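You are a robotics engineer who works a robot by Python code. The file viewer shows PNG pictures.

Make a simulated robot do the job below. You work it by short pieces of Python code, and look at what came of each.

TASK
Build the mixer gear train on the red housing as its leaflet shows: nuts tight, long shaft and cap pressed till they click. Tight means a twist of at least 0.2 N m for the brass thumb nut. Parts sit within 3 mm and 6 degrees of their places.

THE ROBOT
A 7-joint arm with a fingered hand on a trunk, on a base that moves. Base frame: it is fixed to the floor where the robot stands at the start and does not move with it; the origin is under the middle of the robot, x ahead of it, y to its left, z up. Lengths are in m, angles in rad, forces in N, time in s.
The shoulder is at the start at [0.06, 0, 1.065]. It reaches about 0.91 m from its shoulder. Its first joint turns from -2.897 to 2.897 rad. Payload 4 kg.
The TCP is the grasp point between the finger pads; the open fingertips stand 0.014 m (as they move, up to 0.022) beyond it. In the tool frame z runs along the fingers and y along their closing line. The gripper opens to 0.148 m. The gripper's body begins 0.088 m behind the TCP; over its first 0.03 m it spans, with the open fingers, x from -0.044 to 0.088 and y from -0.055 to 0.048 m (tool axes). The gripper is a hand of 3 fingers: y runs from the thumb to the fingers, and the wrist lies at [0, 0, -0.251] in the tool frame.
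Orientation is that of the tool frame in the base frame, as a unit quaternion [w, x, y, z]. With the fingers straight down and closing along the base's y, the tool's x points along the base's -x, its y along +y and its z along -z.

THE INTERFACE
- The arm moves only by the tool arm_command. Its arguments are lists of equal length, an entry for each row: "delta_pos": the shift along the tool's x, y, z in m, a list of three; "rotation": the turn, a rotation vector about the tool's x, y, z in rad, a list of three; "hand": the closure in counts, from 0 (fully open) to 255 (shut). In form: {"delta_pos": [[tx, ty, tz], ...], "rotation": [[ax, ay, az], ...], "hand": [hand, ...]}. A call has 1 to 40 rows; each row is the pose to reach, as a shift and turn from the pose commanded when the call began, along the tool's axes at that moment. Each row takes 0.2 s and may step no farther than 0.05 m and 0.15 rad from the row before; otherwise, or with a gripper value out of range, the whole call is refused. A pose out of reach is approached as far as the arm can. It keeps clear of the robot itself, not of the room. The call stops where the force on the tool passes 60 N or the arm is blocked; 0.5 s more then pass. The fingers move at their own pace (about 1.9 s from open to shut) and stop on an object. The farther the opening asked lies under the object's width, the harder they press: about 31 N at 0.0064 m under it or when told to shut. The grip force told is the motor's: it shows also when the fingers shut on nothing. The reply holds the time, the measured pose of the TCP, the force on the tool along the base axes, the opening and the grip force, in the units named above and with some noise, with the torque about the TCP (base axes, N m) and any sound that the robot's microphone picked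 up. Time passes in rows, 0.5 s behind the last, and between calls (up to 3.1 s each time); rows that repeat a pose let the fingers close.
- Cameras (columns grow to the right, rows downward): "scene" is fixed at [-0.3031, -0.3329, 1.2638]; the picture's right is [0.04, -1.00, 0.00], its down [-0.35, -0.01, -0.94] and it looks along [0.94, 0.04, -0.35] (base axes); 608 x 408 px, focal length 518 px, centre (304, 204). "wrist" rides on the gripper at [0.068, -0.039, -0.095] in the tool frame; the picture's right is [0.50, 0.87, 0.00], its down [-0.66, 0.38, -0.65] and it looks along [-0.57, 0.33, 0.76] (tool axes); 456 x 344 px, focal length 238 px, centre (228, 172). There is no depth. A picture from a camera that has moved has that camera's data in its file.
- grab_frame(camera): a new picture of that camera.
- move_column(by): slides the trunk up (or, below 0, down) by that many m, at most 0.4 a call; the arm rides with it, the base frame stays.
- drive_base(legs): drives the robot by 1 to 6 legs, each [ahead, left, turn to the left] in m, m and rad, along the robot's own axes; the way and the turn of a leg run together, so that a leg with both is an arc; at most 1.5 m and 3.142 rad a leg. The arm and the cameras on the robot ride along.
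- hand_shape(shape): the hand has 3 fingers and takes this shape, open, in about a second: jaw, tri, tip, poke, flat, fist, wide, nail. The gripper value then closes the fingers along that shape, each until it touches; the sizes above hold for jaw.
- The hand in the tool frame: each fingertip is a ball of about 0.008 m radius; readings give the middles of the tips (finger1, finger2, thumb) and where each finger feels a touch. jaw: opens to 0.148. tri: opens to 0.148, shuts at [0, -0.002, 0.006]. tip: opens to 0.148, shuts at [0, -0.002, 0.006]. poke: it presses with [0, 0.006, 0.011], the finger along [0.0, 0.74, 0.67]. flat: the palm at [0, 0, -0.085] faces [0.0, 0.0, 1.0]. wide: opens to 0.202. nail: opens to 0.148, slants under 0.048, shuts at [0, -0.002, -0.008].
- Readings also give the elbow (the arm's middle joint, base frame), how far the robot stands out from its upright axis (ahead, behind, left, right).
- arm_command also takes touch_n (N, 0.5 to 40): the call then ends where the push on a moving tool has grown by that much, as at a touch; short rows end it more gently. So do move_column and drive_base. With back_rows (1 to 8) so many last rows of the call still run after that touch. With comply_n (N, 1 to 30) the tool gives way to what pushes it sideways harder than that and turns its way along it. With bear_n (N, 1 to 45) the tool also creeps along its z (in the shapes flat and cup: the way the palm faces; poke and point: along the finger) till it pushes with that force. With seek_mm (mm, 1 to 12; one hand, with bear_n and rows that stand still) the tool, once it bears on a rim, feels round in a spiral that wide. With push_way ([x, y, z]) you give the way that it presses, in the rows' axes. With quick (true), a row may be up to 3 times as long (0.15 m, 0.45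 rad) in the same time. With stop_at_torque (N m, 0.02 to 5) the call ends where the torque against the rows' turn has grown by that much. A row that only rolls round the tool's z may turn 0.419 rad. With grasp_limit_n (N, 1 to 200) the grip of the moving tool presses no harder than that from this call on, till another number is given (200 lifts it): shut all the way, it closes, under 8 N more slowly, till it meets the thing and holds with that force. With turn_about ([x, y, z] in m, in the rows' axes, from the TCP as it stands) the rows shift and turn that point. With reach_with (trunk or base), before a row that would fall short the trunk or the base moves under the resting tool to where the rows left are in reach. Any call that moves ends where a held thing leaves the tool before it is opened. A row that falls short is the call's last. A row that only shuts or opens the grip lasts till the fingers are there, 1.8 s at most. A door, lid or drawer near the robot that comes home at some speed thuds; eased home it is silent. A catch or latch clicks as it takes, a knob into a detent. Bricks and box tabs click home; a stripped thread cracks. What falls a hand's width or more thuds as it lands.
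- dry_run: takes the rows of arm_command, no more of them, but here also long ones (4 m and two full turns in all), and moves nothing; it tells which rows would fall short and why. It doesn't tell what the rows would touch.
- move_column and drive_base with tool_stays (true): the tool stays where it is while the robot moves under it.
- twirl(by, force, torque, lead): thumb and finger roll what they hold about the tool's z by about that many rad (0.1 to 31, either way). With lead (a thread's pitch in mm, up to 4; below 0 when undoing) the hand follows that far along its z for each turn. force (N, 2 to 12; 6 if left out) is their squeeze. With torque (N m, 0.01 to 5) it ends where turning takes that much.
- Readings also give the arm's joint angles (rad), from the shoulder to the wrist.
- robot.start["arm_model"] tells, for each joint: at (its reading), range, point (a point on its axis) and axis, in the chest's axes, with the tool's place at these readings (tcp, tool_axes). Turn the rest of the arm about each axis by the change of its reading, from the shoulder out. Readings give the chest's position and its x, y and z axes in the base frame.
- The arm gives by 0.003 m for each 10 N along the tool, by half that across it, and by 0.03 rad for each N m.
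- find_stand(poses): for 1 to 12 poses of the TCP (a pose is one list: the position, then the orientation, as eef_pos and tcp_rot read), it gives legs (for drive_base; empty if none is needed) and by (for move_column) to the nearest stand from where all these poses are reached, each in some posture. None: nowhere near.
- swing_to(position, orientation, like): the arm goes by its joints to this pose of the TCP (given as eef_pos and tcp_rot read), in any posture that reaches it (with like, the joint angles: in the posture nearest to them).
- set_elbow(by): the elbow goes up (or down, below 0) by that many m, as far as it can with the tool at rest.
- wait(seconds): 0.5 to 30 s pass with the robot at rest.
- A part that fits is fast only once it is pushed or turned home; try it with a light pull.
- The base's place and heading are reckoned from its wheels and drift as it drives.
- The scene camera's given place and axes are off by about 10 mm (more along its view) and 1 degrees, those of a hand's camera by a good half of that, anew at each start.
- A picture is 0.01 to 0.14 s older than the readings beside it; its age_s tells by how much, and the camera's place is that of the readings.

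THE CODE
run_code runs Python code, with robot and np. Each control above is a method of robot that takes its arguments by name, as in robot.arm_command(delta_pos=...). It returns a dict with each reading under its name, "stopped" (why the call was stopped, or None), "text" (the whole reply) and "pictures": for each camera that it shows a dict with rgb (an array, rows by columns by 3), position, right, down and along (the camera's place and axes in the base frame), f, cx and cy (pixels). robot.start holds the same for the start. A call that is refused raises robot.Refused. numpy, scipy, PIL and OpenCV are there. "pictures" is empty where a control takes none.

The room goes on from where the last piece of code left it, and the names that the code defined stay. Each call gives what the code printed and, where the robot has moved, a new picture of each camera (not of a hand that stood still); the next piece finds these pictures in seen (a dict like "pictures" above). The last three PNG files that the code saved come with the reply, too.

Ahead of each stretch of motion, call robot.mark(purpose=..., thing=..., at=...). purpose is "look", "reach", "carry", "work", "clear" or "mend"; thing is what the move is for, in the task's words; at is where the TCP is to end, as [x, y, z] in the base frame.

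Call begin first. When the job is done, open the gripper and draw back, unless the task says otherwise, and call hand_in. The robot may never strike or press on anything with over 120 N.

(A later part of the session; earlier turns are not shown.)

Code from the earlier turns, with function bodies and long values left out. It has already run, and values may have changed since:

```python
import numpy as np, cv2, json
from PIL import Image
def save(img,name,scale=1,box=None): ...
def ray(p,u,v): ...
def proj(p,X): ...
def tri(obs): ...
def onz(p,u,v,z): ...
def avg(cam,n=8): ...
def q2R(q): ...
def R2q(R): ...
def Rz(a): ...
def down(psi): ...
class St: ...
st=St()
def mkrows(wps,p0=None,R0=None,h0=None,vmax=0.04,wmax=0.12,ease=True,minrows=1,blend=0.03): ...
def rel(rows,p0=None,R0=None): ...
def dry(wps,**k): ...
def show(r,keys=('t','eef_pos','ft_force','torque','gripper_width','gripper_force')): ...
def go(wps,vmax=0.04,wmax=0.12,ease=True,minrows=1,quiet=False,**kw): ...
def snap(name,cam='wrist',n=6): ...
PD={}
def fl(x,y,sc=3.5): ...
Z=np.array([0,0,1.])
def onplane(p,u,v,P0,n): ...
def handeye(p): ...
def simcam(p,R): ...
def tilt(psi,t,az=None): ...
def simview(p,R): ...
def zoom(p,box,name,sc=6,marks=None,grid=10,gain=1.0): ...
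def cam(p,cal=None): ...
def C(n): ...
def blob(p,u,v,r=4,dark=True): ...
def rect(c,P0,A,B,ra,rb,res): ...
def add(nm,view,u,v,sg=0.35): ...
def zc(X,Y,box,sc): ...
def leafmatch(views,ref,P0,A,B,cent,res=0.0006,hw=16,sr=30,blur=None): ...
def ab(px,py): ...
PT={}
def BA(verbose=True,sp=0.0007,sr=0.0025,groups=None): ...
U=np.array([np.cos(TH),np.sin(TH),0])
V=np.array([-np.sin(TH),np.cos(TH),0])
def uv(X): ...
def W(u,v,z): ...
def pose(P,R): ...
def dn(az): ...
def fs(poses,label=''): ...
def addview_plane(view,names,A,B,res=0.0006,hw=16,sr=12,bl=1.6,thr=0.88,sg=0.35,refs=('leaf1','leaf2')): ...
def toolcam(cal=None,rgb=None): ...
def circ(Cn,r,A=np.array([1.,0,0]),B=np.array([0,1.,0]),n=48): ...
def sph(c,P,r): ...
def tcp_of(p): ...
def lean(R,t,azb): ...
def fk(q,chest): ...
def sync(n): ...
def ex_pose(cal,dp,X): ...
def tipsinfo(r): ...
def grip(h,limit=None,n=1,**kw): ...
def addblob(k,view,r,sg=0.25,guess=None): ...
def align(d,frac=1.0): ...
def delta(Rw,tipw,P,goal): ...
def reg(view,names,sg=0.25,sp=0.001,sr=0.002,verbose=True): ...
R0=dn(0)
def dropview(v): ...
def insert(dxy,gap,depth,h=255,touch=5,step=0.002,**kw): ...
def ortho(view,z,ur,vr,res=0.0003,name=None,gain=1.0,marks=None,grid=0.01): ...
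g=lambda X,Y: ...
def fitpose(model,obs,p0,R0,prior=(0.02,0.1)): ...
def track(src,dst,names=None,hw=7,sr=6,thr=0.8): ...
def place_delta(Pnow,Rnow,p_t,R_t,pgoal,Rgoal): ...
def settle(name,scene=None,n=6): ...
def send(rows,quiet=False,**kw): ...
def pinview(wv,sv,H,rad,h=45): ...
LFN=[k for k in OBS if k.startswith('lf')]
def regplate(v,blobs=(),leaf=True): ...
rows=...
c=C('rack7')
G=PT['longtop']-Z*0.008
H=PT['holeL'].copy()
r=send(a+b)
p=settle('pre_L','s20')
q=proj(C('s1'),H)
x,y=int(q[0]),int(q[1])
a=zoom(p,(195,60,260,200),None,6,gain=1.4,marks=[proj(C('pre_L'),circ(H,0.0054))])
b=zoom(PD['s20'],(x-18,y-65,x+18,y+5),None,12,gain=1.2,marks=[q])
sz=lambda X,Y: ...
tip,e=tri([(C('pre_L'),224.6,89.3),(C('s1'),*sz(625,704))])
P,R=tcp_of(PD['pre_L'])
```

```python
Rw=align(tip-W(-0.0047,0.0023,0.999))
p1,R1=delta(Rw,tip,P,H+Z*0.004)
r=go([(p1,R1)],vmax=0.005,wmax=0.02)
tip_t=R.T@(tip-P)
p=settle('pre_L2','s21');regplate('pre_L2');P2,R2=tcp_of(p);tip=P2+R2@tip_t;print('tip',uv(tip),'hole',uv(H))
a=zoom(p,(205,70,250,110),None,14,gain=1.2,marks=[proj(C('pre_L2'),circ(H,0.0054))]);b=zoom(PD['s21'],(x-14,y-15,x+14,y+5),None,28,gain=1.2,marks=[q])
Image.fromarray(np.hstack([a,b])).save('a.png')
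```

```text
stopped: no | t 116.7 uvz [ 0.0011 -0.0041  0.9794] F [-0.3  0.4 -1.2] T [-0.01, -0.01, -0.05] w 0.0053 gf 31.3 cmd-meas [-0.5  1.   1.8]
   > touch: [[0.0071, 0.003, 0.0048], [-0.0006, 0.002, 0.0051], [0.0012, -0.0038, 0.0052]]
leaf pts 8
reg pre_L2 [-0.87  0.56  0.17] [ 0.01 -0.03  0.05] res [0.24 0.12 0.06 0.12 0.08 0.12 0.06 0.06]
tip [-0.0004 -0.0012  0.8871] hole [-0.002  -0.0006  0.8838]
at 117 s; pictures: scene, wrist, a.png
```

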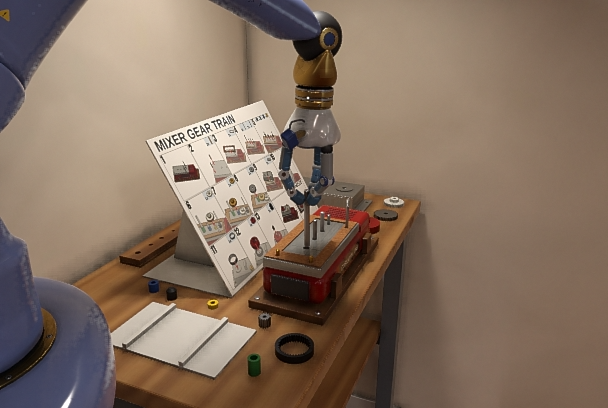

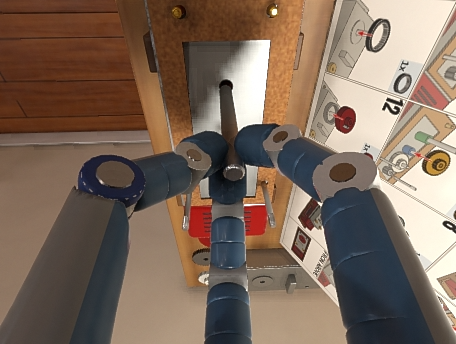

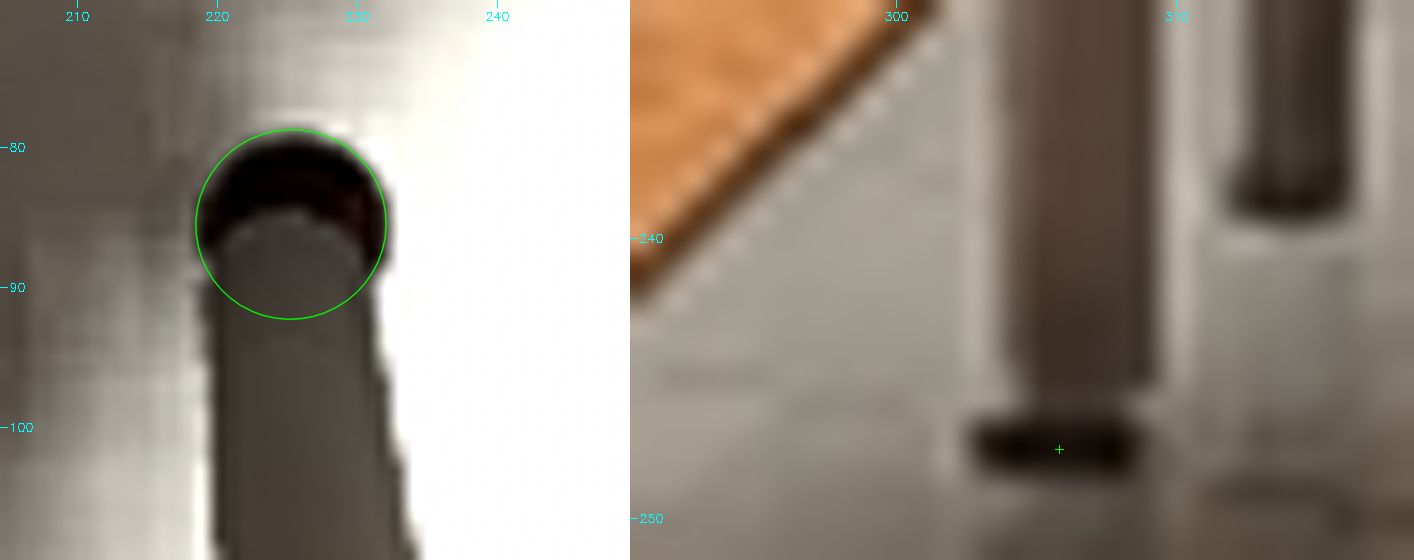

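```python
r=insert(-U*0.0016+V*0.0005,0.0033,0.020,touch=6)
p=settle('in_L','s22')
a=zoom(p,(195,60,260,200),None,5,gain=1.4);b=zoom(PD['s22'],(x-18,y-65,x+18,y+5),None,10,gain=1.2,marks=[q])
Image.fromarray(np.hstack([a,b])).save('a.png')
```

```text
stopped: stopped in row 6: the force on the tool changed by as much a | t 119.0 uvz [-0.0001 -0.0041  0.9782] F [ 0.1 -0.5  2.9] T [0.01, 0.01, 0.0] w 0.0057 gf 30.8 cmd-meas [ -0.9   1.5 -19. ]
   > touch: [[0.0083, 0.0042, 0.005], [-0.0015, 0.0023, 0.0046], [0.0018, -0.0042, 0.0058]]
past rim mm -1.9
at 120 s; pictures: scene, wrist, a.png
```

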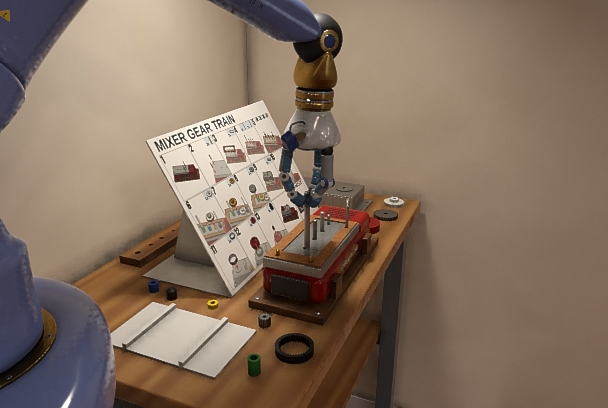

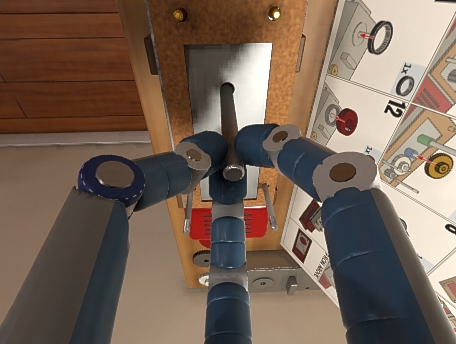

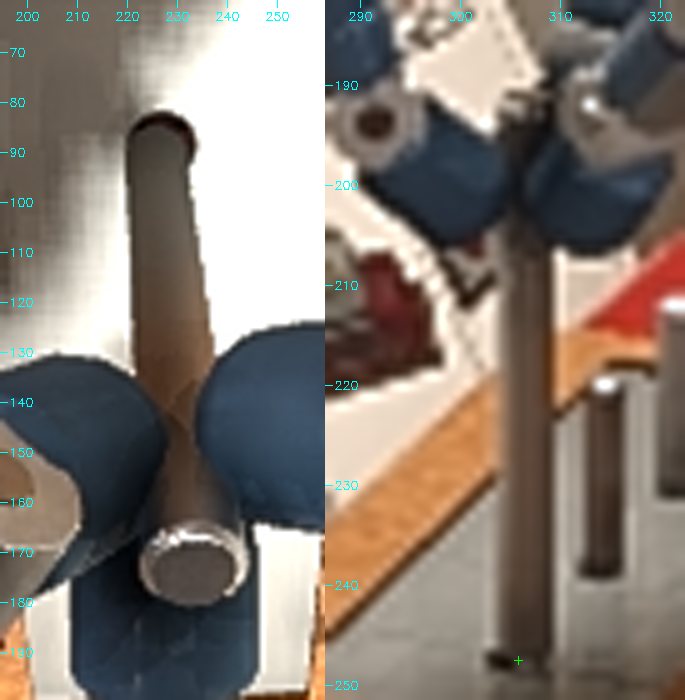

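```python
def nudge(d,depth,h=255,touch=6,lift=0.0012,step=0.002,**kw):
    z0=st.last['eef_pos'][2];q=st.p+np.array([d[0],d[1],0])
    rows=[(q+Z*lift,st.R,h)]+[(q-Z*x,st.R,h) for x in np.arange(0.0005,depth+1e-5,step)]
    r=send(rows,touch_n=touch,**kw);print('sank mm',round((z0-r['eef_pos'][2])*1e3,1));return r
r=nudge(-U*0.0008+V*0.0008,0.02)
p=settle('in_L','s22')
a=zoom(p,(195,60,260,200),None,5,gain=1.4);b=zoom(PD['s22'],(x-18,y-65,x+18,y+5),None,10,gain=1.2,marks=[q])
Image.fromarray(np.hstack([a,b])).save('a.png')
```

```text
stopped: stopped in row 11: the force on the tool changed by as much  | t 122.4 uvz [-0.0005 -0.0031  0.9613] F [-0.2 -0.9  0.2] T [0.0, 0.07, -0.01] w 0.0054 gf 31.2 cmd-meas [-0.4 -0.2 -1.6]
   > touch: [[0.0071, 0.004, 0.0042], [-0.0005, 0.0022, 0.0051], [0.0015, -0.004, 0.0052]]
   > heard: snap
sank mm 17.1
at 123 s; pictures: scene, wrist, a.png
```

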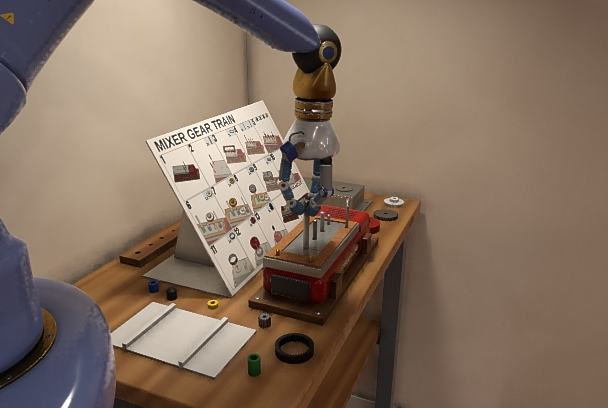

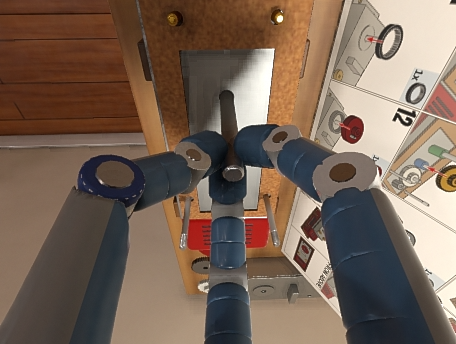

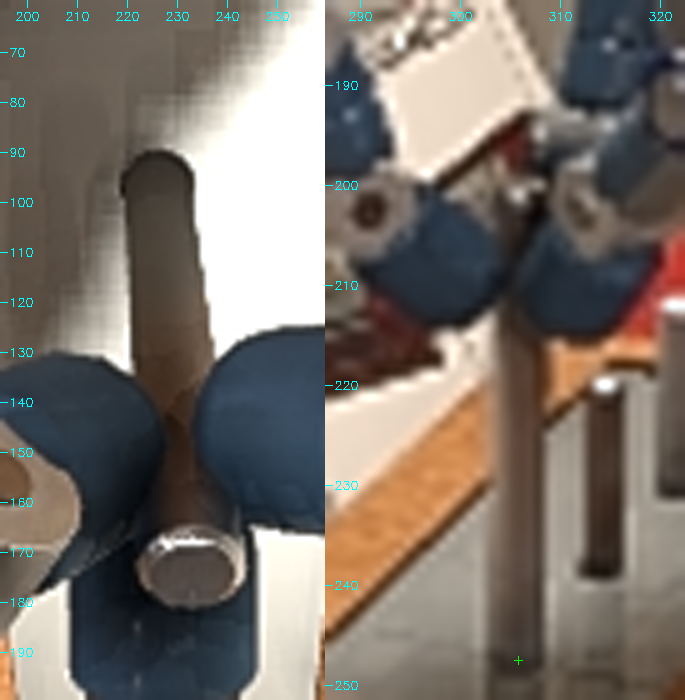

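```python
robot.mark(purpose='work',thing='long shaft',at=(st.p-Z*0.001).tolist())
p0=st.p.copy()
r=send([(p0-Z*d,st.R,255) for d in np.arange(0.001,0.0071,0.001)],touch_n=14)
r=send([(p0+Z*d,st.R,255) for d in (-0.0005,0.0005,0.0012,0.0018,0.0018,0.0018)])
```

```text
stopped: no | t 124.8 uvz [ 0.0002 -0.0051  0.9613] F [ 0.8  0.5 11.7] T [0.01, -0.01, -0.01] w 0.0055 gf 30.3 cmd-meas [-0.6  2.  -7. ]
   > touch: [[0.007, 0.0042, 0.0053], [-0.0007, 0.0017, 0.0049], [0.0013, -0.0046, 0.0047]]
stopped: no | t 126.5 uvz [-0.0012 -0.0022  0.9631] F [ 2.7  0.8 -7.4] T [-0.06, -0.05, 0.0] w 0.0054 gf 31.4 cmd-meas [ 0.8 -0.9  0. ]
   > mean force: [2.23, -0.4, -7.62]
   > touch: [[0.0073, 0.0036, 0.0051], [-0.0022, 0.0022, 0.0042], [0.0012, -0.0033, 0.0051]]
at 126 s; pictures: scene, wrist
```

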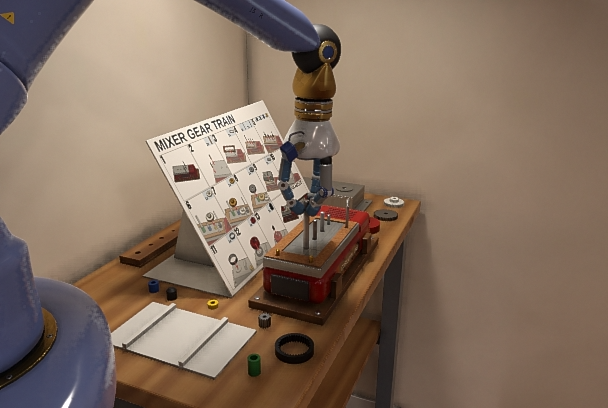

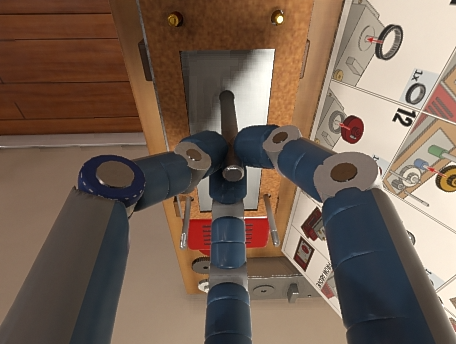

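```python
ZT=0.8005;ZP=0.8839
def rho(h): return 0.008+0.074*(1-h/255)
def hfor(width): return int(round(255*(1-width/0.148)))
def handcaps(r_):
    xs=[0.008,0.024,0.05,0.082]
    dj=(np.interp(r_,xs,[0.026,0.041,0.061,0.081]),np.interp(r_,xs,[0.010,0.0136,0.018,0.020]))
    pj=(np.interp(r_,xs,[0.048,0.056,0.064,0.069]),np.interp(r_,xs,[0.040,0.044,0.049,0.052]))
    caps=[]
    for nm,a in [('f1',30),('f2',150),('th',270)]:
        e=np.array([np.cos(np.radians(a)),np.sin(np.radians(a)),0]);pt=lambda r,h:e*r+np.array([0,0,0.006-h])
        t=pt(r_,0);d=pt(*dj);n=(d-t)/np.linalg.norm(d-t)
        caps+=[(nm+'tip',t+n*0.0035,t+n*0.009,0.0102),(nm+'mid',d,pt(*pj),0.009),(nm+'prox',pt(*pj),pt(0.04,0.095),0.0105),(nm+'lobe',pt(0.035,0.11),pt(0.03,0.12),0.02)]
    A=np.array
    caps+=[('palm',A([0,0,-0.128]),A([0,0,-0.13]),0.041),('flange',A([0,0,-0.14]),A([0,0,-0.2]),0.032),('wrist',A([0,0,-0.21]),A([0,0,-0.251]),0.041),('cam',A([0.075,-0.043,-0.104]),A([0.075,-0.043,-0.1041]),0.019)]
    return caps
OB={}
def ob_cyl(nm,u,v,z0,z1,r,step=0.002):
    t=np.linspace(0,2*np.pi,max(8,int(2*np.pi*r/step)),endpoint=False);zs=np.r_[np.arange(z0,z1,step),z1]
    OB[nm]=np.array([W(u+r*np.cos(a),v+r*np.sin(a),z) for z in zs for a in t]+[W(u+f*r*np.cos(a),v+f*r*np.sin(a),z1) for f in (0,0.35,0.7) for a in t])
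def ob_quad(nm,P0,A,B,step=0.004):
    OB[nm]=np.array([P0+a*A+b*B for a in np.linspace(0,1,int(np.linalg.norm(A)/step)+2) for b in np.linspace(0,1,int(np.linalg.norm(B)/step)+2)])
def ob_box(nm,u0,u1,v0,v1,z0,z1,step=0.004):
    L=[]
    for P0,A,B in [(W(u0,v0,z1),U*(u1-u0),V*(v1-v0)),(W(u0,v0,z0),U*(u1-u0),Z*(z1-z0)),(W(u0,v1,z0),U*(u1-u0),Z*(z1-z0)),(W(u0,v0,z0),V*(v1-v0),Z*(z1-z0)),(W(u1,v0,z0),V*(v1-v0),Z*(z1-z0))]:
        ob_quad(nm,P0,A,B,step);L.append(OB[nm])
    OB[nm]=np.vstack(L)
LF=np.array([PT[k] for k in LFN if k in PT]);LFc=LF.mean(0);LFn=np.linalg.svd(LF-LFc)[2][2]
tl=onplane(C('s1'),*zc(122,388,(130,85),7),LFc,LFn);bl=onplane(C('s1'),*zc(716,1470,(130,85),7),LFc,LFn);tr=onplane(C('s1'),*zc(927,105,(130,85),7),LFc,LFn);print(uv(tl),uv(bl),uv(tr))
ob_quad('leaflet',bl,tr-tl,tl-bl);ob_quad('leafback',bl+(V*0.866-Z*0.5)*0.004,tr-tl,tl-bl)
ob_cyl('studR',0.1016,0.039,ZP,0.943,0.003);ob_cyl('studF',0.1018,-0.039,ZP,0.943,0.003);ob_cyl('motor',0.1098,0,ZP,0.904,0.003)
ob_cyl('sh2',0.037,0,ZP,0.921,0.004);ob_cyl('sh3',0.075,0,ZP,0.921,0.004);ob_cyl('shL',-0.002,0,ZP,0.969,0.005)
ob_cyl('dA',-0.0527,0.03,ZP,0.898,0.003);ob_cyl('dB',-0.0527,-0.03,ZP,0.898,0.003)
ob_box('housing',-0.066,0.135,-0.053,0.053,0.815,ZP);ob_box('housing2',0.135,0.22,-0.053,0.053,0.815,0.889);ob_box('hbase',-0.094,0.245,-0.068,0.068,ZT,0.815)
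for nm,k,r_ in [('yellow','yellow',0.009),('blue','blue',0.009),('cap','captop',0.009),('pinion','pinion',0.010),('green','green',0.009)]:
    a=uv(PT[k]);ob_cyl(nm,a[0],a[1],ZT,a[2],r_)
ob_cyl('ring',-0.169,-0.052,ZT,0.8125,0.027);ob_box('tray',-0.268,-0.148,0.02,0.23,ZT,0.804);ob_box('rail1',-0.268,-0.147,0.072,0.081,ZT,0.813);ob_box('rail2',-0.268,-0.147,0.172,0.181,ZT,0.813)
def clear(P,R,r_,skip=()):
    caps=handcaps(r_);out={}
    for nm,X in OB.items():
        if nm in skip: continue
        Y=(X-P)@R;Y=Y[(np.abs(Y[:,0])<0.14)&(np.abs(Y[:,1])<0.14)&(Y[:,2]<0.05)]
        if not len(Y): continue
        best=(9,'')
        for cn,a,b,rad in caps:
            d=b-a;t=np.clip((Y-a)@d/(d@d),0,1);m=np.linalg.norm(Y-a-t[:,None]*d,axis=1).min()-rad
            if m<best[0]: best=(m,cn)
        out[nm]=best
    return out
def check(rows,skip=(),rmin=None,top=4,p0=None):
    best={};prev=None
    for i,(P,R,h) in enumerate(rows):
        pts=[P] if prev is None else [prev+(P-prev)*f for f in np.linspace(0,1,int(np.linalg.norm(P-prev)/0.008)+2)[1:]]
        for Q in pts:
            for nm,(m,cn) in clear(Q,R,max(rho(h),rmin or 0),skip).items():
                if m<best.get(nm,(9,))[0]: best[nm]=(m,cn,i)
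        prev=P
    b=sorted(best.items(),key=lambda x:x[1][0])[:top];print('  clear mm:',[(k,round(v[0]*1e3,1),v[1],v[2]) for k,v in b]);return b[0][1][0] if b else 9
for az in (-30,30,60,90):
    print(az);check([(PT['yellow']*[1,1,0]+Z*z,dn(az),195) for z in (0.816,0.95)],skip=('yellow',))
for az,t in ((-30,0),(-30,6),(60,0),(60,5)):
    print('blue',az,t);check([(PT['blue']*[1,1,0]+Z*z,lean(dn(az),t,0),195) for z in (0.816,0.845)],skip=('blue',))
for nm,u,z,azs in [('sh3',0.075,0.90,(-30,90)),('sh2',0.037,0.90,(-30,90)),('shL',-0.002,0.908,(-30,60)),('motor',0.1098,0.90,(0,))]:
    for az in azs: print(nm,az);check([(W(u,0,zz),dn(az),255) for zz in (z,z+0.05)],skip=(nm,'housing'),rmin=0.016)
zoom(PD['gk5'],(355,10,410,60),'a.png',12,gain=1.3);
```

```text
[-0.075   0.2552  1.0638] [-0.0764  0.1062  0.8061] [0.3414 0.2565 1.065 ]
-30
  clear mm: [('leaflet', np.float64(-1.2), 'f2tip', 0), ('leafback', np.float64(1.3), 'f2tip', 0), ('tray', np.float64(3.7), 'thtip', 0), ('rail1', np.float64(14.5), 'thmid', 0)]
30
  clear mm: [('leaflet', np.float64(-10.0), 'f2prox', 1), ('leafback', np.float64(-9.4), 'f2prox', 1), ('tray', np.float64(3.7), 'f1tip', 0), ('hbase', np.float64(14.9), 'thmid', 0)]
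60
  clear mm: [('leafback', np.float64(-2.3), 'f2prox', 1), ('leaflet', np.float64(-2.1), 'f2prox', 1), ('tray', np.float64(1.1), 'f1tip', 0), ('hbase', np.float64(11.4), 'thmid', 0)]
90
  clear mm: [('leaflet', np.float64(-1.2), 'thtip', 0), ('leafback', np.float64(1.3), 'thtip', 0), ('tray', np.float64(3.7), 'f1tip', 0), ('rail1', np.float64(14.5), 'f1mid', 0)]
blue -30 0
  clear mm: [('leafback', np.float64(-7.0), 'wrist', 0), ('leaflet', np.float64(-7.0), 'wrist', 0), ('tray', np.float64(5.9), 'thtip', 0), ('cap', np.float64(15.5), 'thtip', 0)]
blue -30 6
  clear mm: [('tray', np.float64(4.0), 'thtip', 0), ('leafback', np.float64(13.2), 'f2lobe', 1), ('leaflet', np.float64(15.0), 'wrist', 1), ('cap', np.float64(15.2), 'thtip', 1)]
blue 60 0
  clear mm: [('leafback', np.float64(-7.0), 'wrist', 0), ('leaflet', np.float64(-7.0), 'wrist', 0), ('cap', np.float64(9.7), 'thtip', 0), ('tray', np.float64(11.4), 'f1tip', 0)]
blue 60 5
  clear mm: [('cap', np.float64(9.7), 'thtip', 0), ('tray', np.float64(10.2), 'f1tip', 0), ('leafback', np.float64(11.3), 'wrist', 1), ('leaflet', np.float64(11.3), 'wrist', 1)]
sh3 -30
  clear mm: [('motor', np.float64(5.7), 'f2tip', 0), ('sh2', np.float64(6.0), 'thmid', 0), ('studF', np.float64(8.2), 'f2prox', 0), ('studR', np.float64(14.8), 'f1mid', 1)]
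sh3 90
  clear mm: [('motor', np.float64(5.7), 'thtip', 0), ('sh2', np.float64(6.0), 'f1mid', 0), ('studF', np.float64(8.2), 'thprox', 0), ('studR', np.float64(14.8), 'f2mid', 1)]
sh2 -30
  clear mm: [('shL', np.float64(5.6), 'thmid', 0), ('sh3', np.float64(6.0), 'f2mid', 0), ('studF', np.float64(10.3), 'f2prox', 0), ('motor', np.float64(33.0), 'f2mid', 0)]
sh2 90
  clear mm: [('shL', np.float64(5.6), 'f1mid', 0), ('sh3', np.float64(6.0), 'thmid', 0), ('studF', np.float64(10.3), 'thprox', 0), ('motor', np.float64(33.0), 'thmid', 0)]
shL -30
  clear mm: [('sh2', np.float64(6.5), 'f2mid', 0), ('dB', np.float64(18.5), 'thmid', 0), ('sh3', np.float64(32.8), 'f2mid', 0), ('dA', np.float64(38.8), 'f1tip', 0)]
shL 60
  clear mm: [('sh2', np.float64(19.6), 'f2tip', 1), ('dA', np.float64(26.5), 'f1mid', 0), ('dB', np.float64(26.5), 'f1mid', 0), ('sh3', np.float64(53.7), 'f2mid', 0)]
motor 0
  clear mm: [('housing2', np.float64(-0.7), 'f2tip', 0), ('studR', np.float64(0.4), 'f1mid', 0), ('studF', np.float64(0.6), 'thmid', 1), ('sh3', np.float64(16.0), 'thtip', 0)]
at 126 s; pictures: a.png
```

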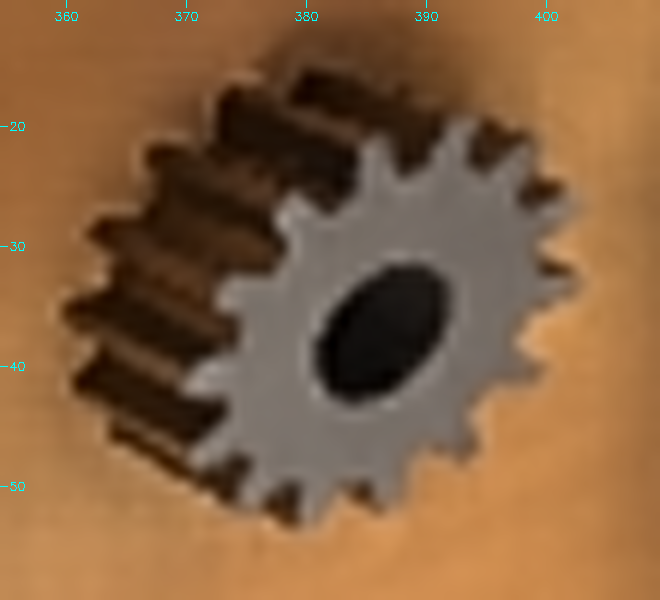

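```python
Y=PT['yellow']*[1,1,0]
for az in (-55,-50,-45,-40,-35):
    print(az,end='');check([(Y+Z*z,dn(az),204) for z in (0.816,0.97)],skip=('yellow',))
RY=dn(-44)
robot.mark(purpose='clear',thing='long shaft',at=(st.p+Z*0.03).tolist())
r=send([(st.p-Z*0.0016,st.R,200)],quiet=True)
robot.mark(purpose='reach',thing='yellow spacer',at=(Y+Z*0.816).tolist())
rows=mkrows([(st.p+Z*0.035,None,200),(W(-0.06,0.04,0.99),dn(-15)),(W(-0.12,0.10,0.94),RY),(Y+Z*0.88-U*0.004,None,204),(Y+Z*0.835,None,204)],vmax=0.035)
check(rows[2:]);print(robot.dry_run(**rel(rows))['text'].split('\n')[0])
r=send(rows)
p=settle('y1','s23');c=C('y1')
zoom(p,(100,40,356,240),'a.png',4,marks=[proj(c,PT[k]) for k in ['yellow','screw1']],gain=1.3)
zoom(PD['s23'],(280,185,360,275),'b.png',7,gain=1.2,marks=[proj(C('s1'),PT['holeL']+Z*h) for h in (0,0.085)]);
```

```text
-55  clear mm: [('leaflet', np.float64(2.5), 'f1prox', 1), ('leafback', np.float64(2.5), 'f1prox', 1), ('tray', np.float64(2.7), 'thtip', 0), ('hbase', np.float64(14.7), 'f2mid', 0)]
-50  clear mm: [('tray', np.float64(2.9), 'thtip', 0), ('leaflet', np.float64(7.0), 'f1prox', 1), ('leafback', np.float64(7.0), 'f1prox', 1), ('hbase', np.float64(16.6), 'f2mid', 0)]
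-45  clear mm: [('tray', np.float64(3.2), 'thtip', 0), ('leaflet', np.float64(6.9), 'f2tip', 0), ('leafback', np.float64(9.1), 'f2tip', 0), ('hbase', np.float64(18.9), 'f2mid', 0)]
-40  clear mm: [('tray', np.float64(3.7), 'thtip', 0), ('leaflet', np.float64(4.5), 'f2tip', 0), ('leafback', np.float64(6.8), 'f2tip', 0), ('rail1', np.float64(21.0), 'thmid', 0)]
-35  clear mm: [('leaflet', np.float64(2.2), 'f2tip', 0), ('tray', np.float64(4.3), 'thtip', 0), ('leafback', np.float64(4.4), 'f2tip', 0), ('rail1', np.float64(18.0), 'thmid', 0)]
  clear mm: [('leaflet', np.float64(11.9), 'f2tip', 9), ('leafback', np.float64(14.6), 'f1prox', 9), ('shL', np.float64(17.7), 'f2tip', 0), ('yellow', np.float64(19.0), 'f1tip', 9)]
every row is in reach
stopped: no | t 130.5 uvz [-0.1145  0.1237  0.8349] F [-0.2 -0.5 -0.2] T [-0.01, 0.0, 0.04] w 0.0278 gf 0.1 cmd-meas [ 2.3 -0.9  0.1]
at 131 s; pictures: scene, wrist, a.png, b.png
```

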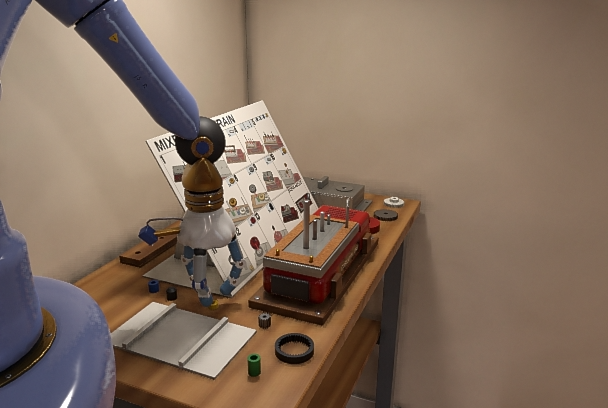

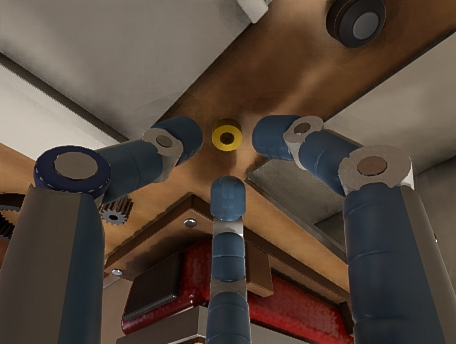

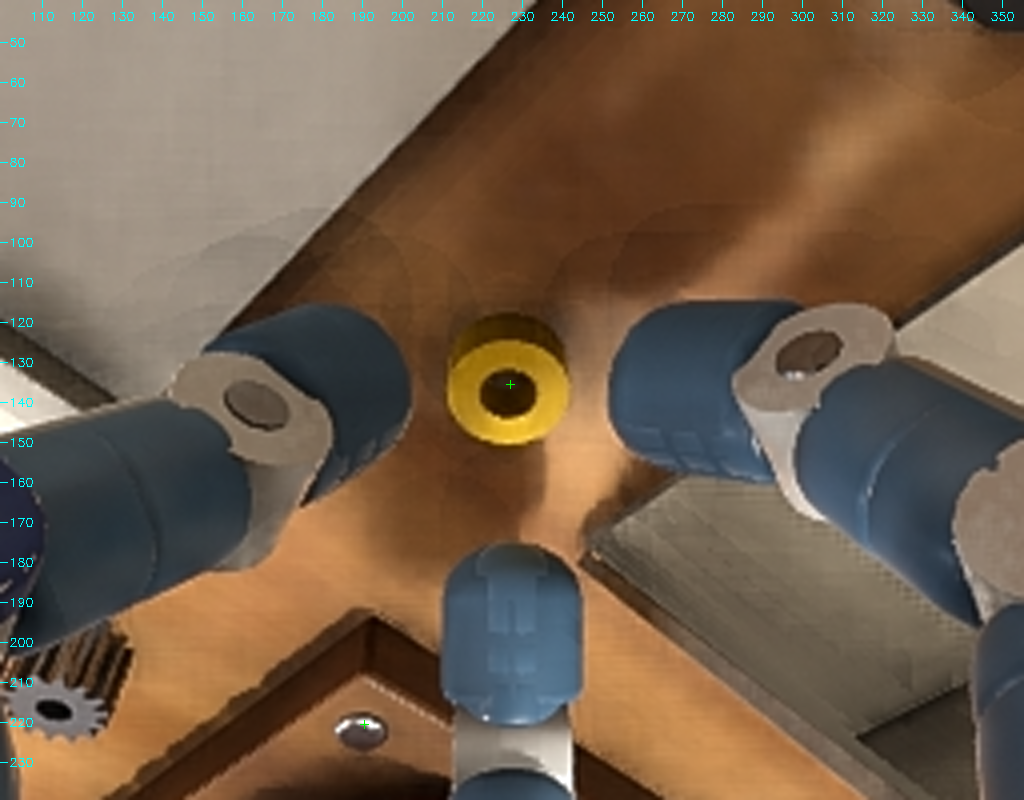

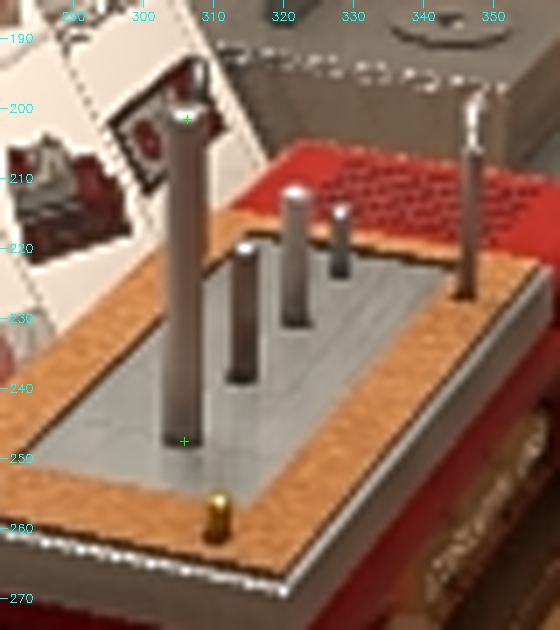

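```python
zz=lambda X,Y: zc(X,Y,(100,40),4)
add('yellow','y1',*zz(508,392),0.3);add('pinion','y1',*zz(54,710),0.4);add('screw1','y1',*zz(361,731),0.7)
reg('y1',None);sync('y1');print(uv(st.p))
G=Y+Z*0.812
q_=st.p+(G-st.p)*[0.9,0.9,0]
rows=[(q_*[1,1,0]+Z*z,st.R,204) for z in (0.829,0.824,0.820,0.818,0.816,0.8145,0.813,0.8115)]
r=send(rows,touch_n=3)
r=grip(255,8)
p=snap('y2');zoom(p,(150,90,310,230),'a.png',5,gain=1.3);
```

```text
reg y1 [-0.3   0.96 -0.55] [ 0.07 -0.02  0.01] res [0.16 0.05 0.41]
[-0.1135  0.1238  0.8346]
stopped: stopped in row 8: the force on the tool changed by as much a | t 133.3 uvz [-0.1131  0.1218  0.8149] F [ 0.7 -0.4  0.8] T [0.0, 0.01, -0.02] w 0.0287 gf 0.0 cmd-meas [ 0.8  1.1 -3.4]
   > touch: [-, [-0.0199, 0.0071, 0.0148], [0.0008, -0.025, 0.0148]]
stopped: no | t 134.0 uvz [-0.113   0.1215  0.8153] F [0.4 0.1 2.6] T [-0.05, -0.01, -0.01] w 0.0129 gf 1.4 cmd-meas [-0.1  0.3 -0.4]
   > mean force: [0.18, -0.29, 1.11]
   > touch: [[0.0096, 0.0052, 0.0091], [-0.011, 0.0056, 0.0141], [0.0006, -0.0091, 0.0078]]
   tips [[0.0132, 0.0082, 0.006], [-0.0131, 0.0082, 0.0064], [0.0006, -0.0145, 0.006]] mean mm [0.2 0.6 6.1]
at 134 s; pictures: scene, wrist, a.png
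```

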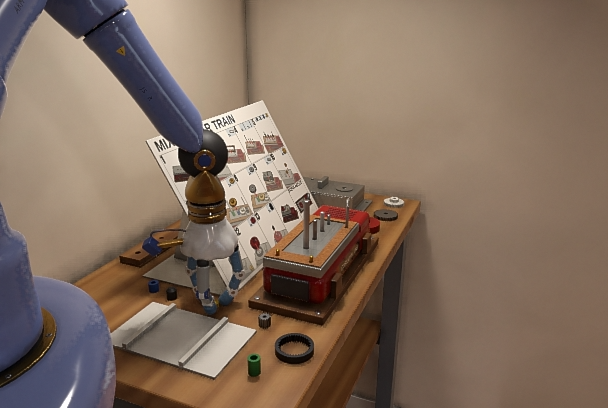

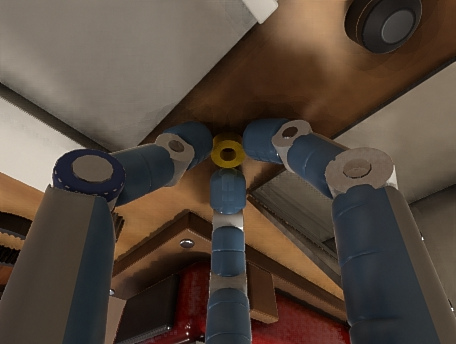

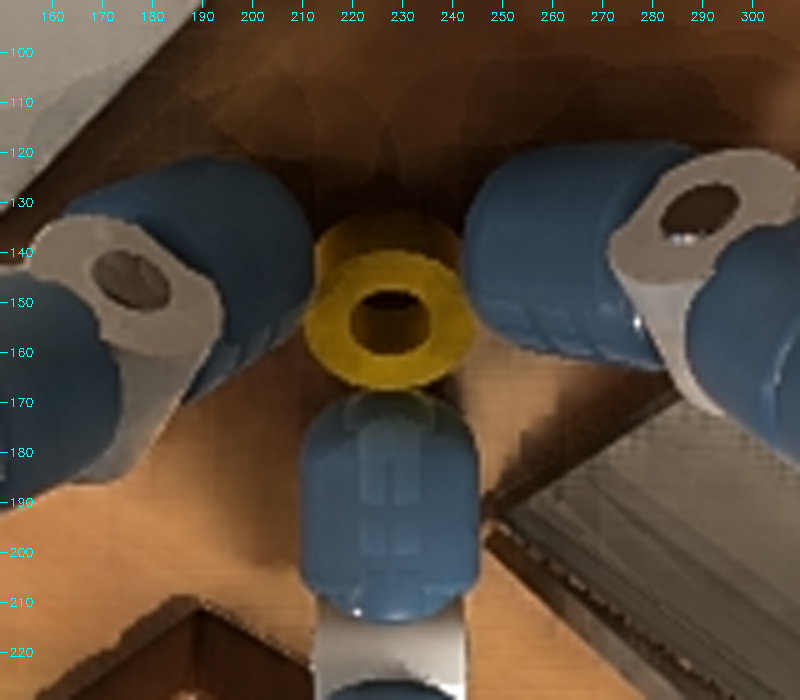

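```python
r=robot.wait(seconds=0.8);st.last=r;show(r);tipsinfo(r)
```

```text
stopped: None | t=134.8 eef_pos=[0.4334, -0.1436, 0.8156] ft_force=[0.4, -0.5, 2.7] torque=[0.01, 0.0, -0.01] gripper_width=0.0122 gripper_force=7.9
   > mean force: [-0.18, -0.15, 2.76]
   > touch: [[0.0081, 0.0051, 0.0083], [-0.0069, 0.0047, 0.0077], [-0.0013, -0.0071, 0.0081]]
   tips [[0.0132, 0.0076, 0.0076], [-0.0117, 0.007, 0.0056], [0.0004, -0.0133, 0.0063]] mean mm [0.6 0.4 6.5]
at 135 s; pictures: scene, wrist
```

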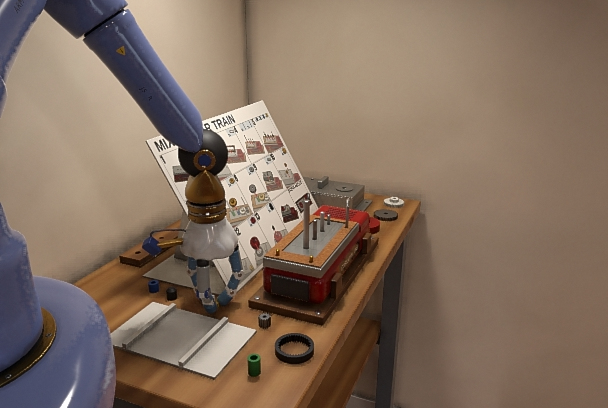

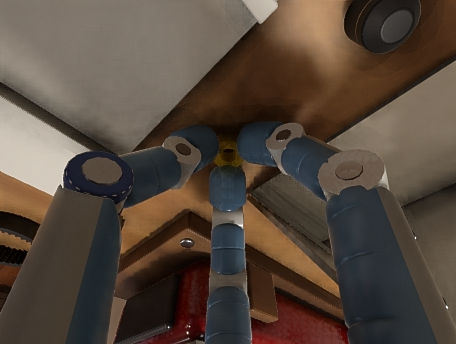

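```python
OB.pop('yellow');ob_cyl('shL',-0.002,0,ZP,0.970,0.005)
robot.mark(purpose='carry',thing='yellow spacer',at=W(0.075,0,0.901).tolist())
a=mkrows([(st.p+Z*0.016,None,255)],vmax=0.008,ease=False)
b=mkrows([(W(-0.118,0.115,0.90),None,255),(W(-0.09,0.085,0.975),None),(W(0.01,0.05,1.0),dn(-32)),(W(0.075,0,0.99),dn(-30)),(W(0.075,0,0.965),None)],p0=a[-1][0],vmax=0.032)
m=check(a+b,rmin=0.014);print(robot.dry_run(**rel(a+b))['text'].split('\n')[0])
assert m>0.002
r=send(a+b)
p=settle('y3','s24');c=C('y3')
zoom(p,(140,30,320,190),'a.png',6,marks=[proj(c,PT['hole3']+Z*h) for h in (0,0.037)]+[proj(c,PT['hole2']+Z*h) for h in (0,0.037)],gain=1.3);
```

```text
clear mm: [('tray', np.float64(10.5), 'thtip', 0), ('leaflet', np.float64(11.8), 'f2mid', 0), ('leafback', np.float64(13.3), 'f2tip', 0), ('housing', np.float64(23.2), 'f2prox', 3)]
every row is in reach
stopped: no | t 138.4 uvz [0.0779 0.0002 0.965 ] F [0.6 0.6 1. ] T [-0.03, -0.04, 0.0] w 0.0109 gf 8.2 cmd-meas [-2.9 -0.2  0. ]
   > touch: [[0.007, 0.0044, 0.0117], [-0.0064, 0.0017, 0.0112], [-0.0007, -0.0113, 0.013]]
at 139 s; pictures: scene, wrist, a.png
```

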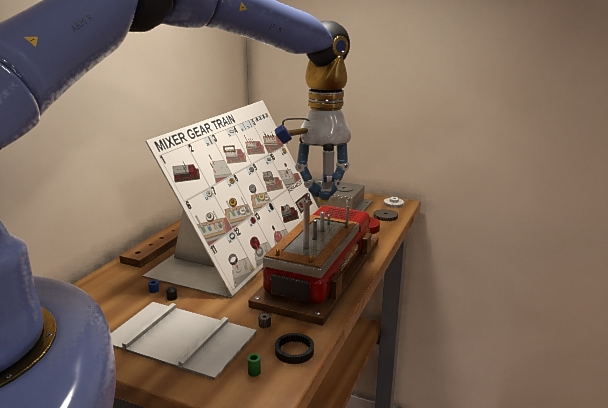

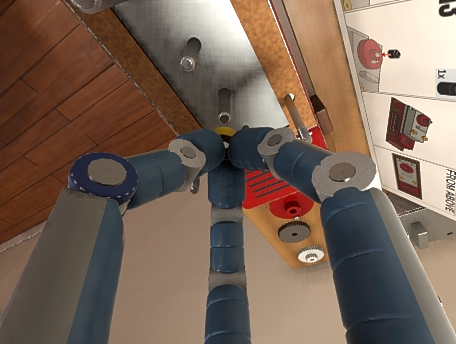

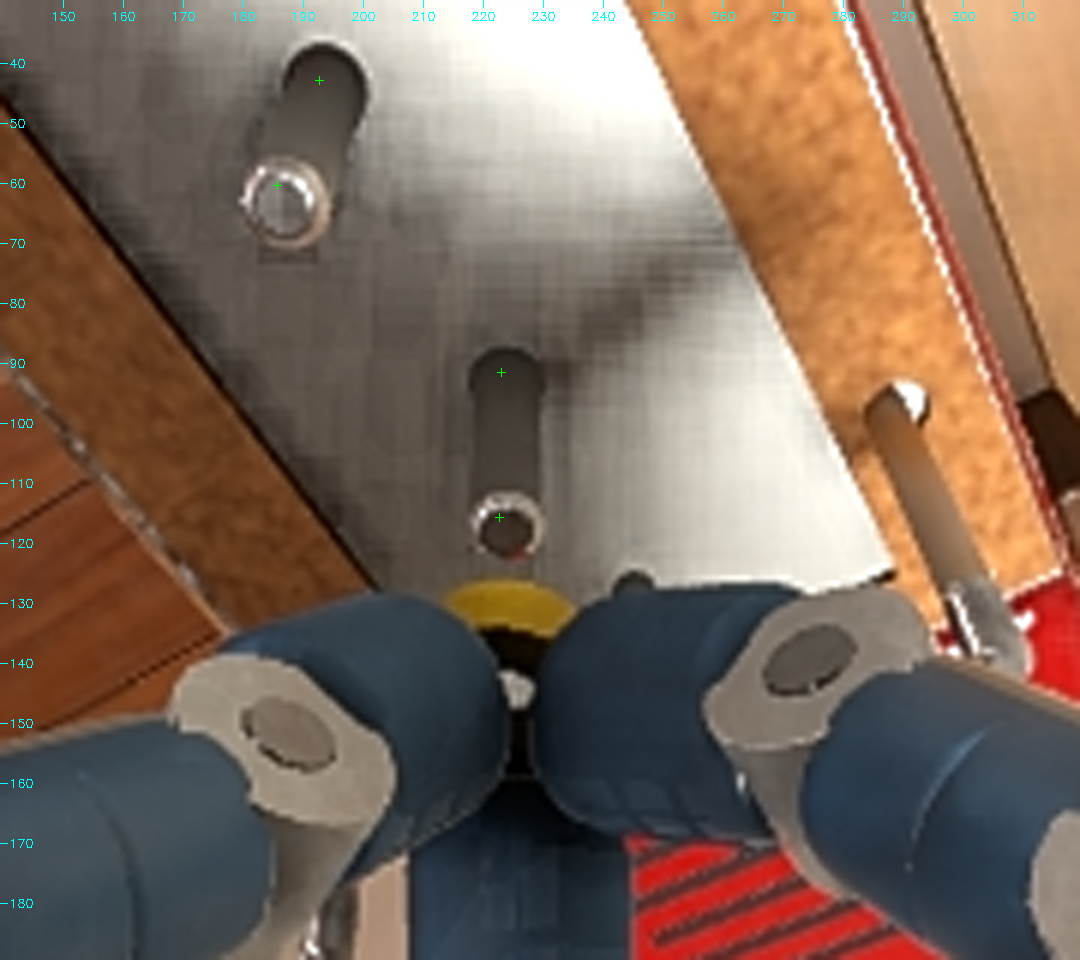

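```python
zz=lambda X,Y: zc(X,Y,(140,30),6)
add('hole3','y3',*zz(506,381),0.6);add('hole2','y3',*zz(325,88),0.6)
regplate('y3')
P,R=tcp_of(PD['y3']);c=C('y3')
t3=onz(c,*zz(506,528),0.921);t2=onz(c,*zz(285,205),0.921);print('tcp',uv(P),'top3',uv(t3),'top2',uv(t2))
for zt in (0.015,0.0165,0.018): print(zt,uv(onz(c,224.8,144.0,P[2]-zt)))
print('touch',uv(P+R@np.array(st.last['touch']).mean(0)),st.last['touch'],st.last['fingertips'])
sp=onz(c,224.8,144.0,P[2]-0.0165)
a=zoom(PD['y3'],(200,110,250,170),None,12,gain=2.0,marks=[proj(c,circ(sp+Z*dz,rr)) for dz in (-0.004,0.004) for rr in (0.009,0.0043)]);b=zoom(PD['s24'],(305,175,345,223),None,15,gain=1.4,marks=[proj(C('s1'),circ(sp+Z*dz,0.009)) for dz in (-0.004,)]+[proj(C('s1'),t3)])
Image.fromarray(np.hstack([a,b])).save('a.png')
```

```text
leaf pts 5
reg y3 [-1.03  0.53  0.02] [-0.03  0.04  0.05] res [0.31 0.19 0.06 0.15 0.13 0.08 0.15]
tcp [ 0.0783 -0.0003  0.9646] top3 [ 0.0751 -0.      0.921 ] top2 [ 0.0376 -0.0005  0.921 ]
0.015 [0.0756 0.0004 0.9496]
0.0165 [ 0.0764 -0.0002  0.9481]
0.018 [ 0.0773 -0.0007  0.9466]
touch [ 0.077  -0.0012  0.9519] [[0.007, 0.0035, 0.012], [-0.0068, 0.0025, 0.0127], [-0.0007, -0.0108, 0.0132]] [[0.0089, 0.0059, 0.0036], [-0.0082, 0.0044, 0.0045], [-0.0008, -0.0097, 0.0046]]
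at 139 s; pictures: a.png
```

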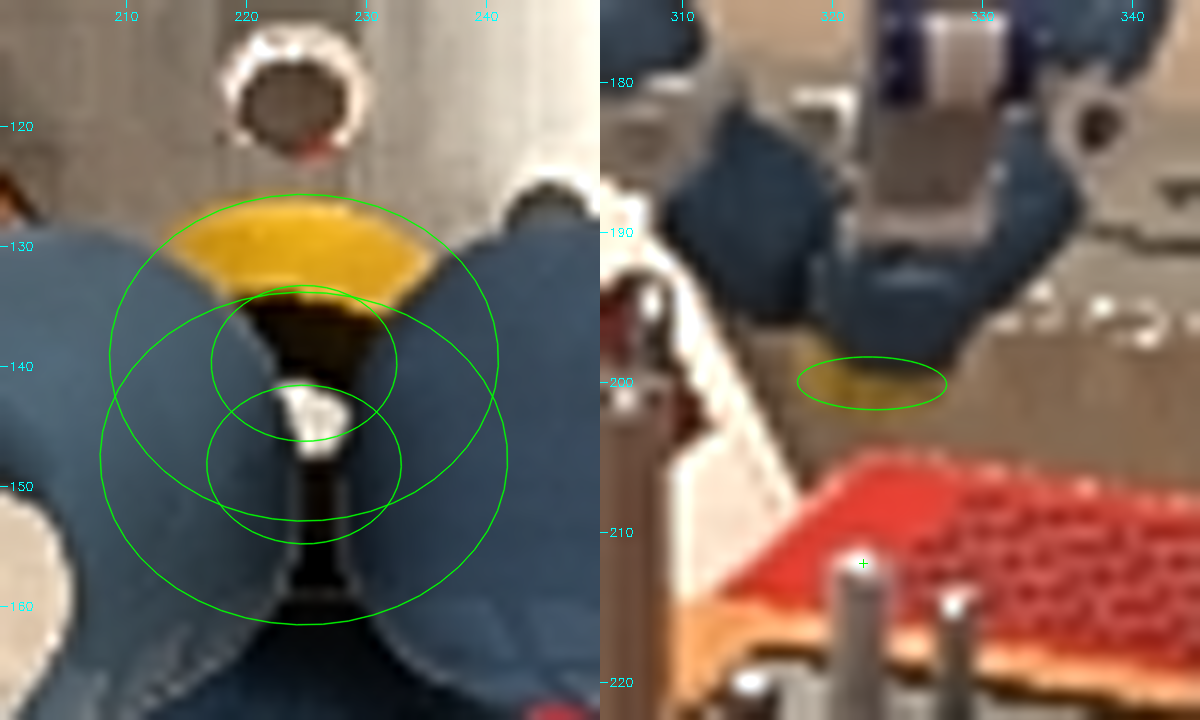

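```python
d=t3-sp;d[2]=0;sp_t=R.T@(sp-P)
r=go([(st.p+d*0.9-Z*0.0205,None,255)],vmax=0.01)
p=snap('y4',n=4);regplate('y4');P2,R2=tcp_of(p);c=C('y4');print('pred',uv(P2+R2@sp_t),'t3',uv(t3),'sh2 px',proj(c,t2))
zoom(p,(170,50,250,170),'a.png',7,gain=1.8,marks=[proj(c,circ(P2+R2@sp_t+Z*dz,0.009)) for dz in (-0.004,)]+[proj(c,t3),proj(c,t2)]);
```

```text
stopped: no | t 140.0 uvz [0.0762 0.0019 0.9445] F [-0.   0.3  1.2] T [-0.03, 0.02, 0.01] w 0.0109 gf 8.2 cmd-meas [-2.4 -1.8  0. ]
   > touch: [[0.0072, 0.0043, 0.0126], [-0.008, 0.0021, 0.0117], [-0.001, -0.0105, 0.0138]]
leaf pts 5
reg y4 [-1.1   1.86  0.08] [ 0.04 -0.03  0.01] res [0.15 0.16 0.04 0.06 0.19]
pred [0.0751 0.0016 0.9283] t3 [ 0.0751 -0.      0.921 ] sh2 px [180.9139  81.4231]
at 140 s; pictures: scene, wrist, a.png
```

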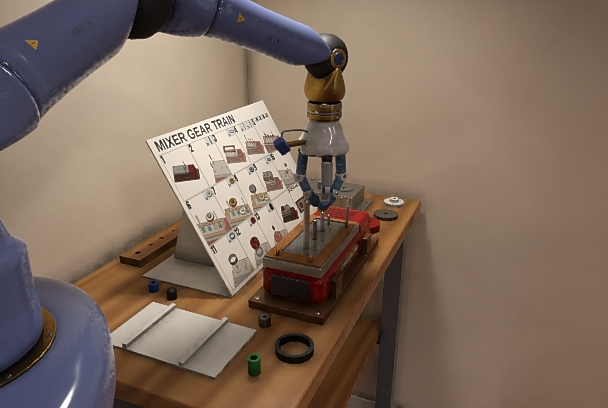

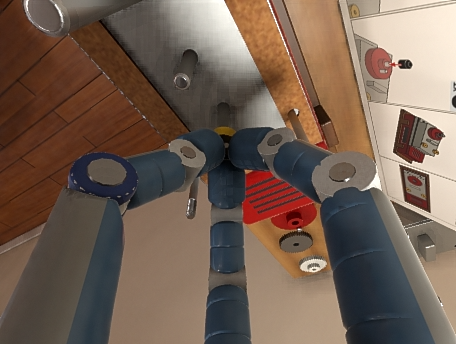

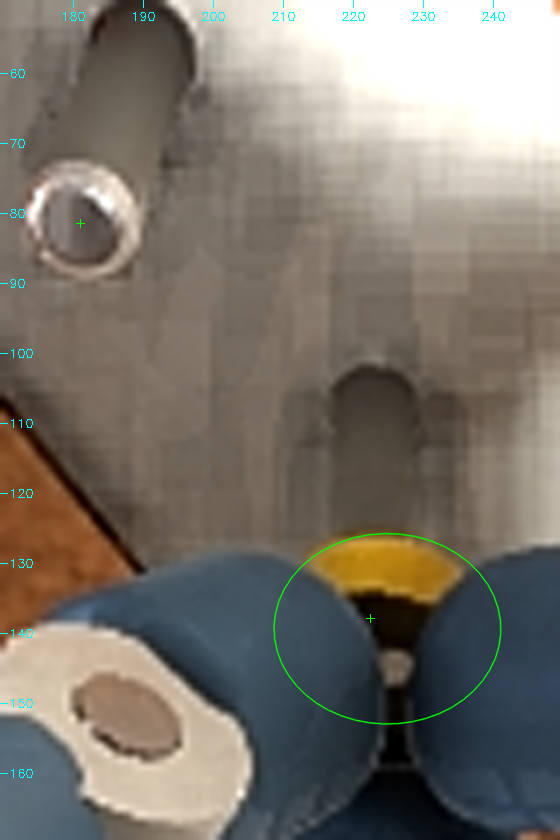

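```python
z0=st.last['eef_pos'][2];q=st.p-V*0.0014
r=send([(q-Z*x,st.R,255) for x in (0.0,0.001,0.0025,0.004,0.0055,0.007,0.0085,0.010,0.0115)],touch_n=3);print('down',z0-r['eef_pos'][2])
p=snap('y5',n=4);regplate('y5');P2,R2=tcp_of(p);c=C('y5');print('pred',uv(P2+R2@sp_t))
PD['s25']=avg('scene',8)
a=zoom(p,(190,90,260,170),None,8,gain=1.8,marks=[proj(c,circ(P2+R2@sp_t+Z*dz,0.009)) for dz in (-0.004,)]+[proj(c,t3)]);b=zoom(PD['s25'],(305,190,345,230),None,16,gain=1.4)
Image.fromarray(np.hstack([a,b])).save('a.png')
```

```text
stopped: no | t 142.2 uvz [ 0.075  -0.0008  0.9332] F [-0.2  0.5 -0.2] T [0.01, -0.02, -0.03] w 0.0109 gf 7.0 cmd-meas [-1.2 -0.5 -0.2]
   > touch: [[0.0071, 0.0045, 0.0123], [-0.0062, 0.0015, 0.0113], [-0.0011, -0.0113, 0.0129]]
down 0.011299999999999977
leaf pts 4
reg y5 [-0.5   1.32  0.29] [ 0.05 -0.02  0.08] res [0.09 0.24 0.09 0.23]
pred [ 0.0739 -0.0003  0.9166]
at 142 s; pictures: scene, wrist, a.png
```

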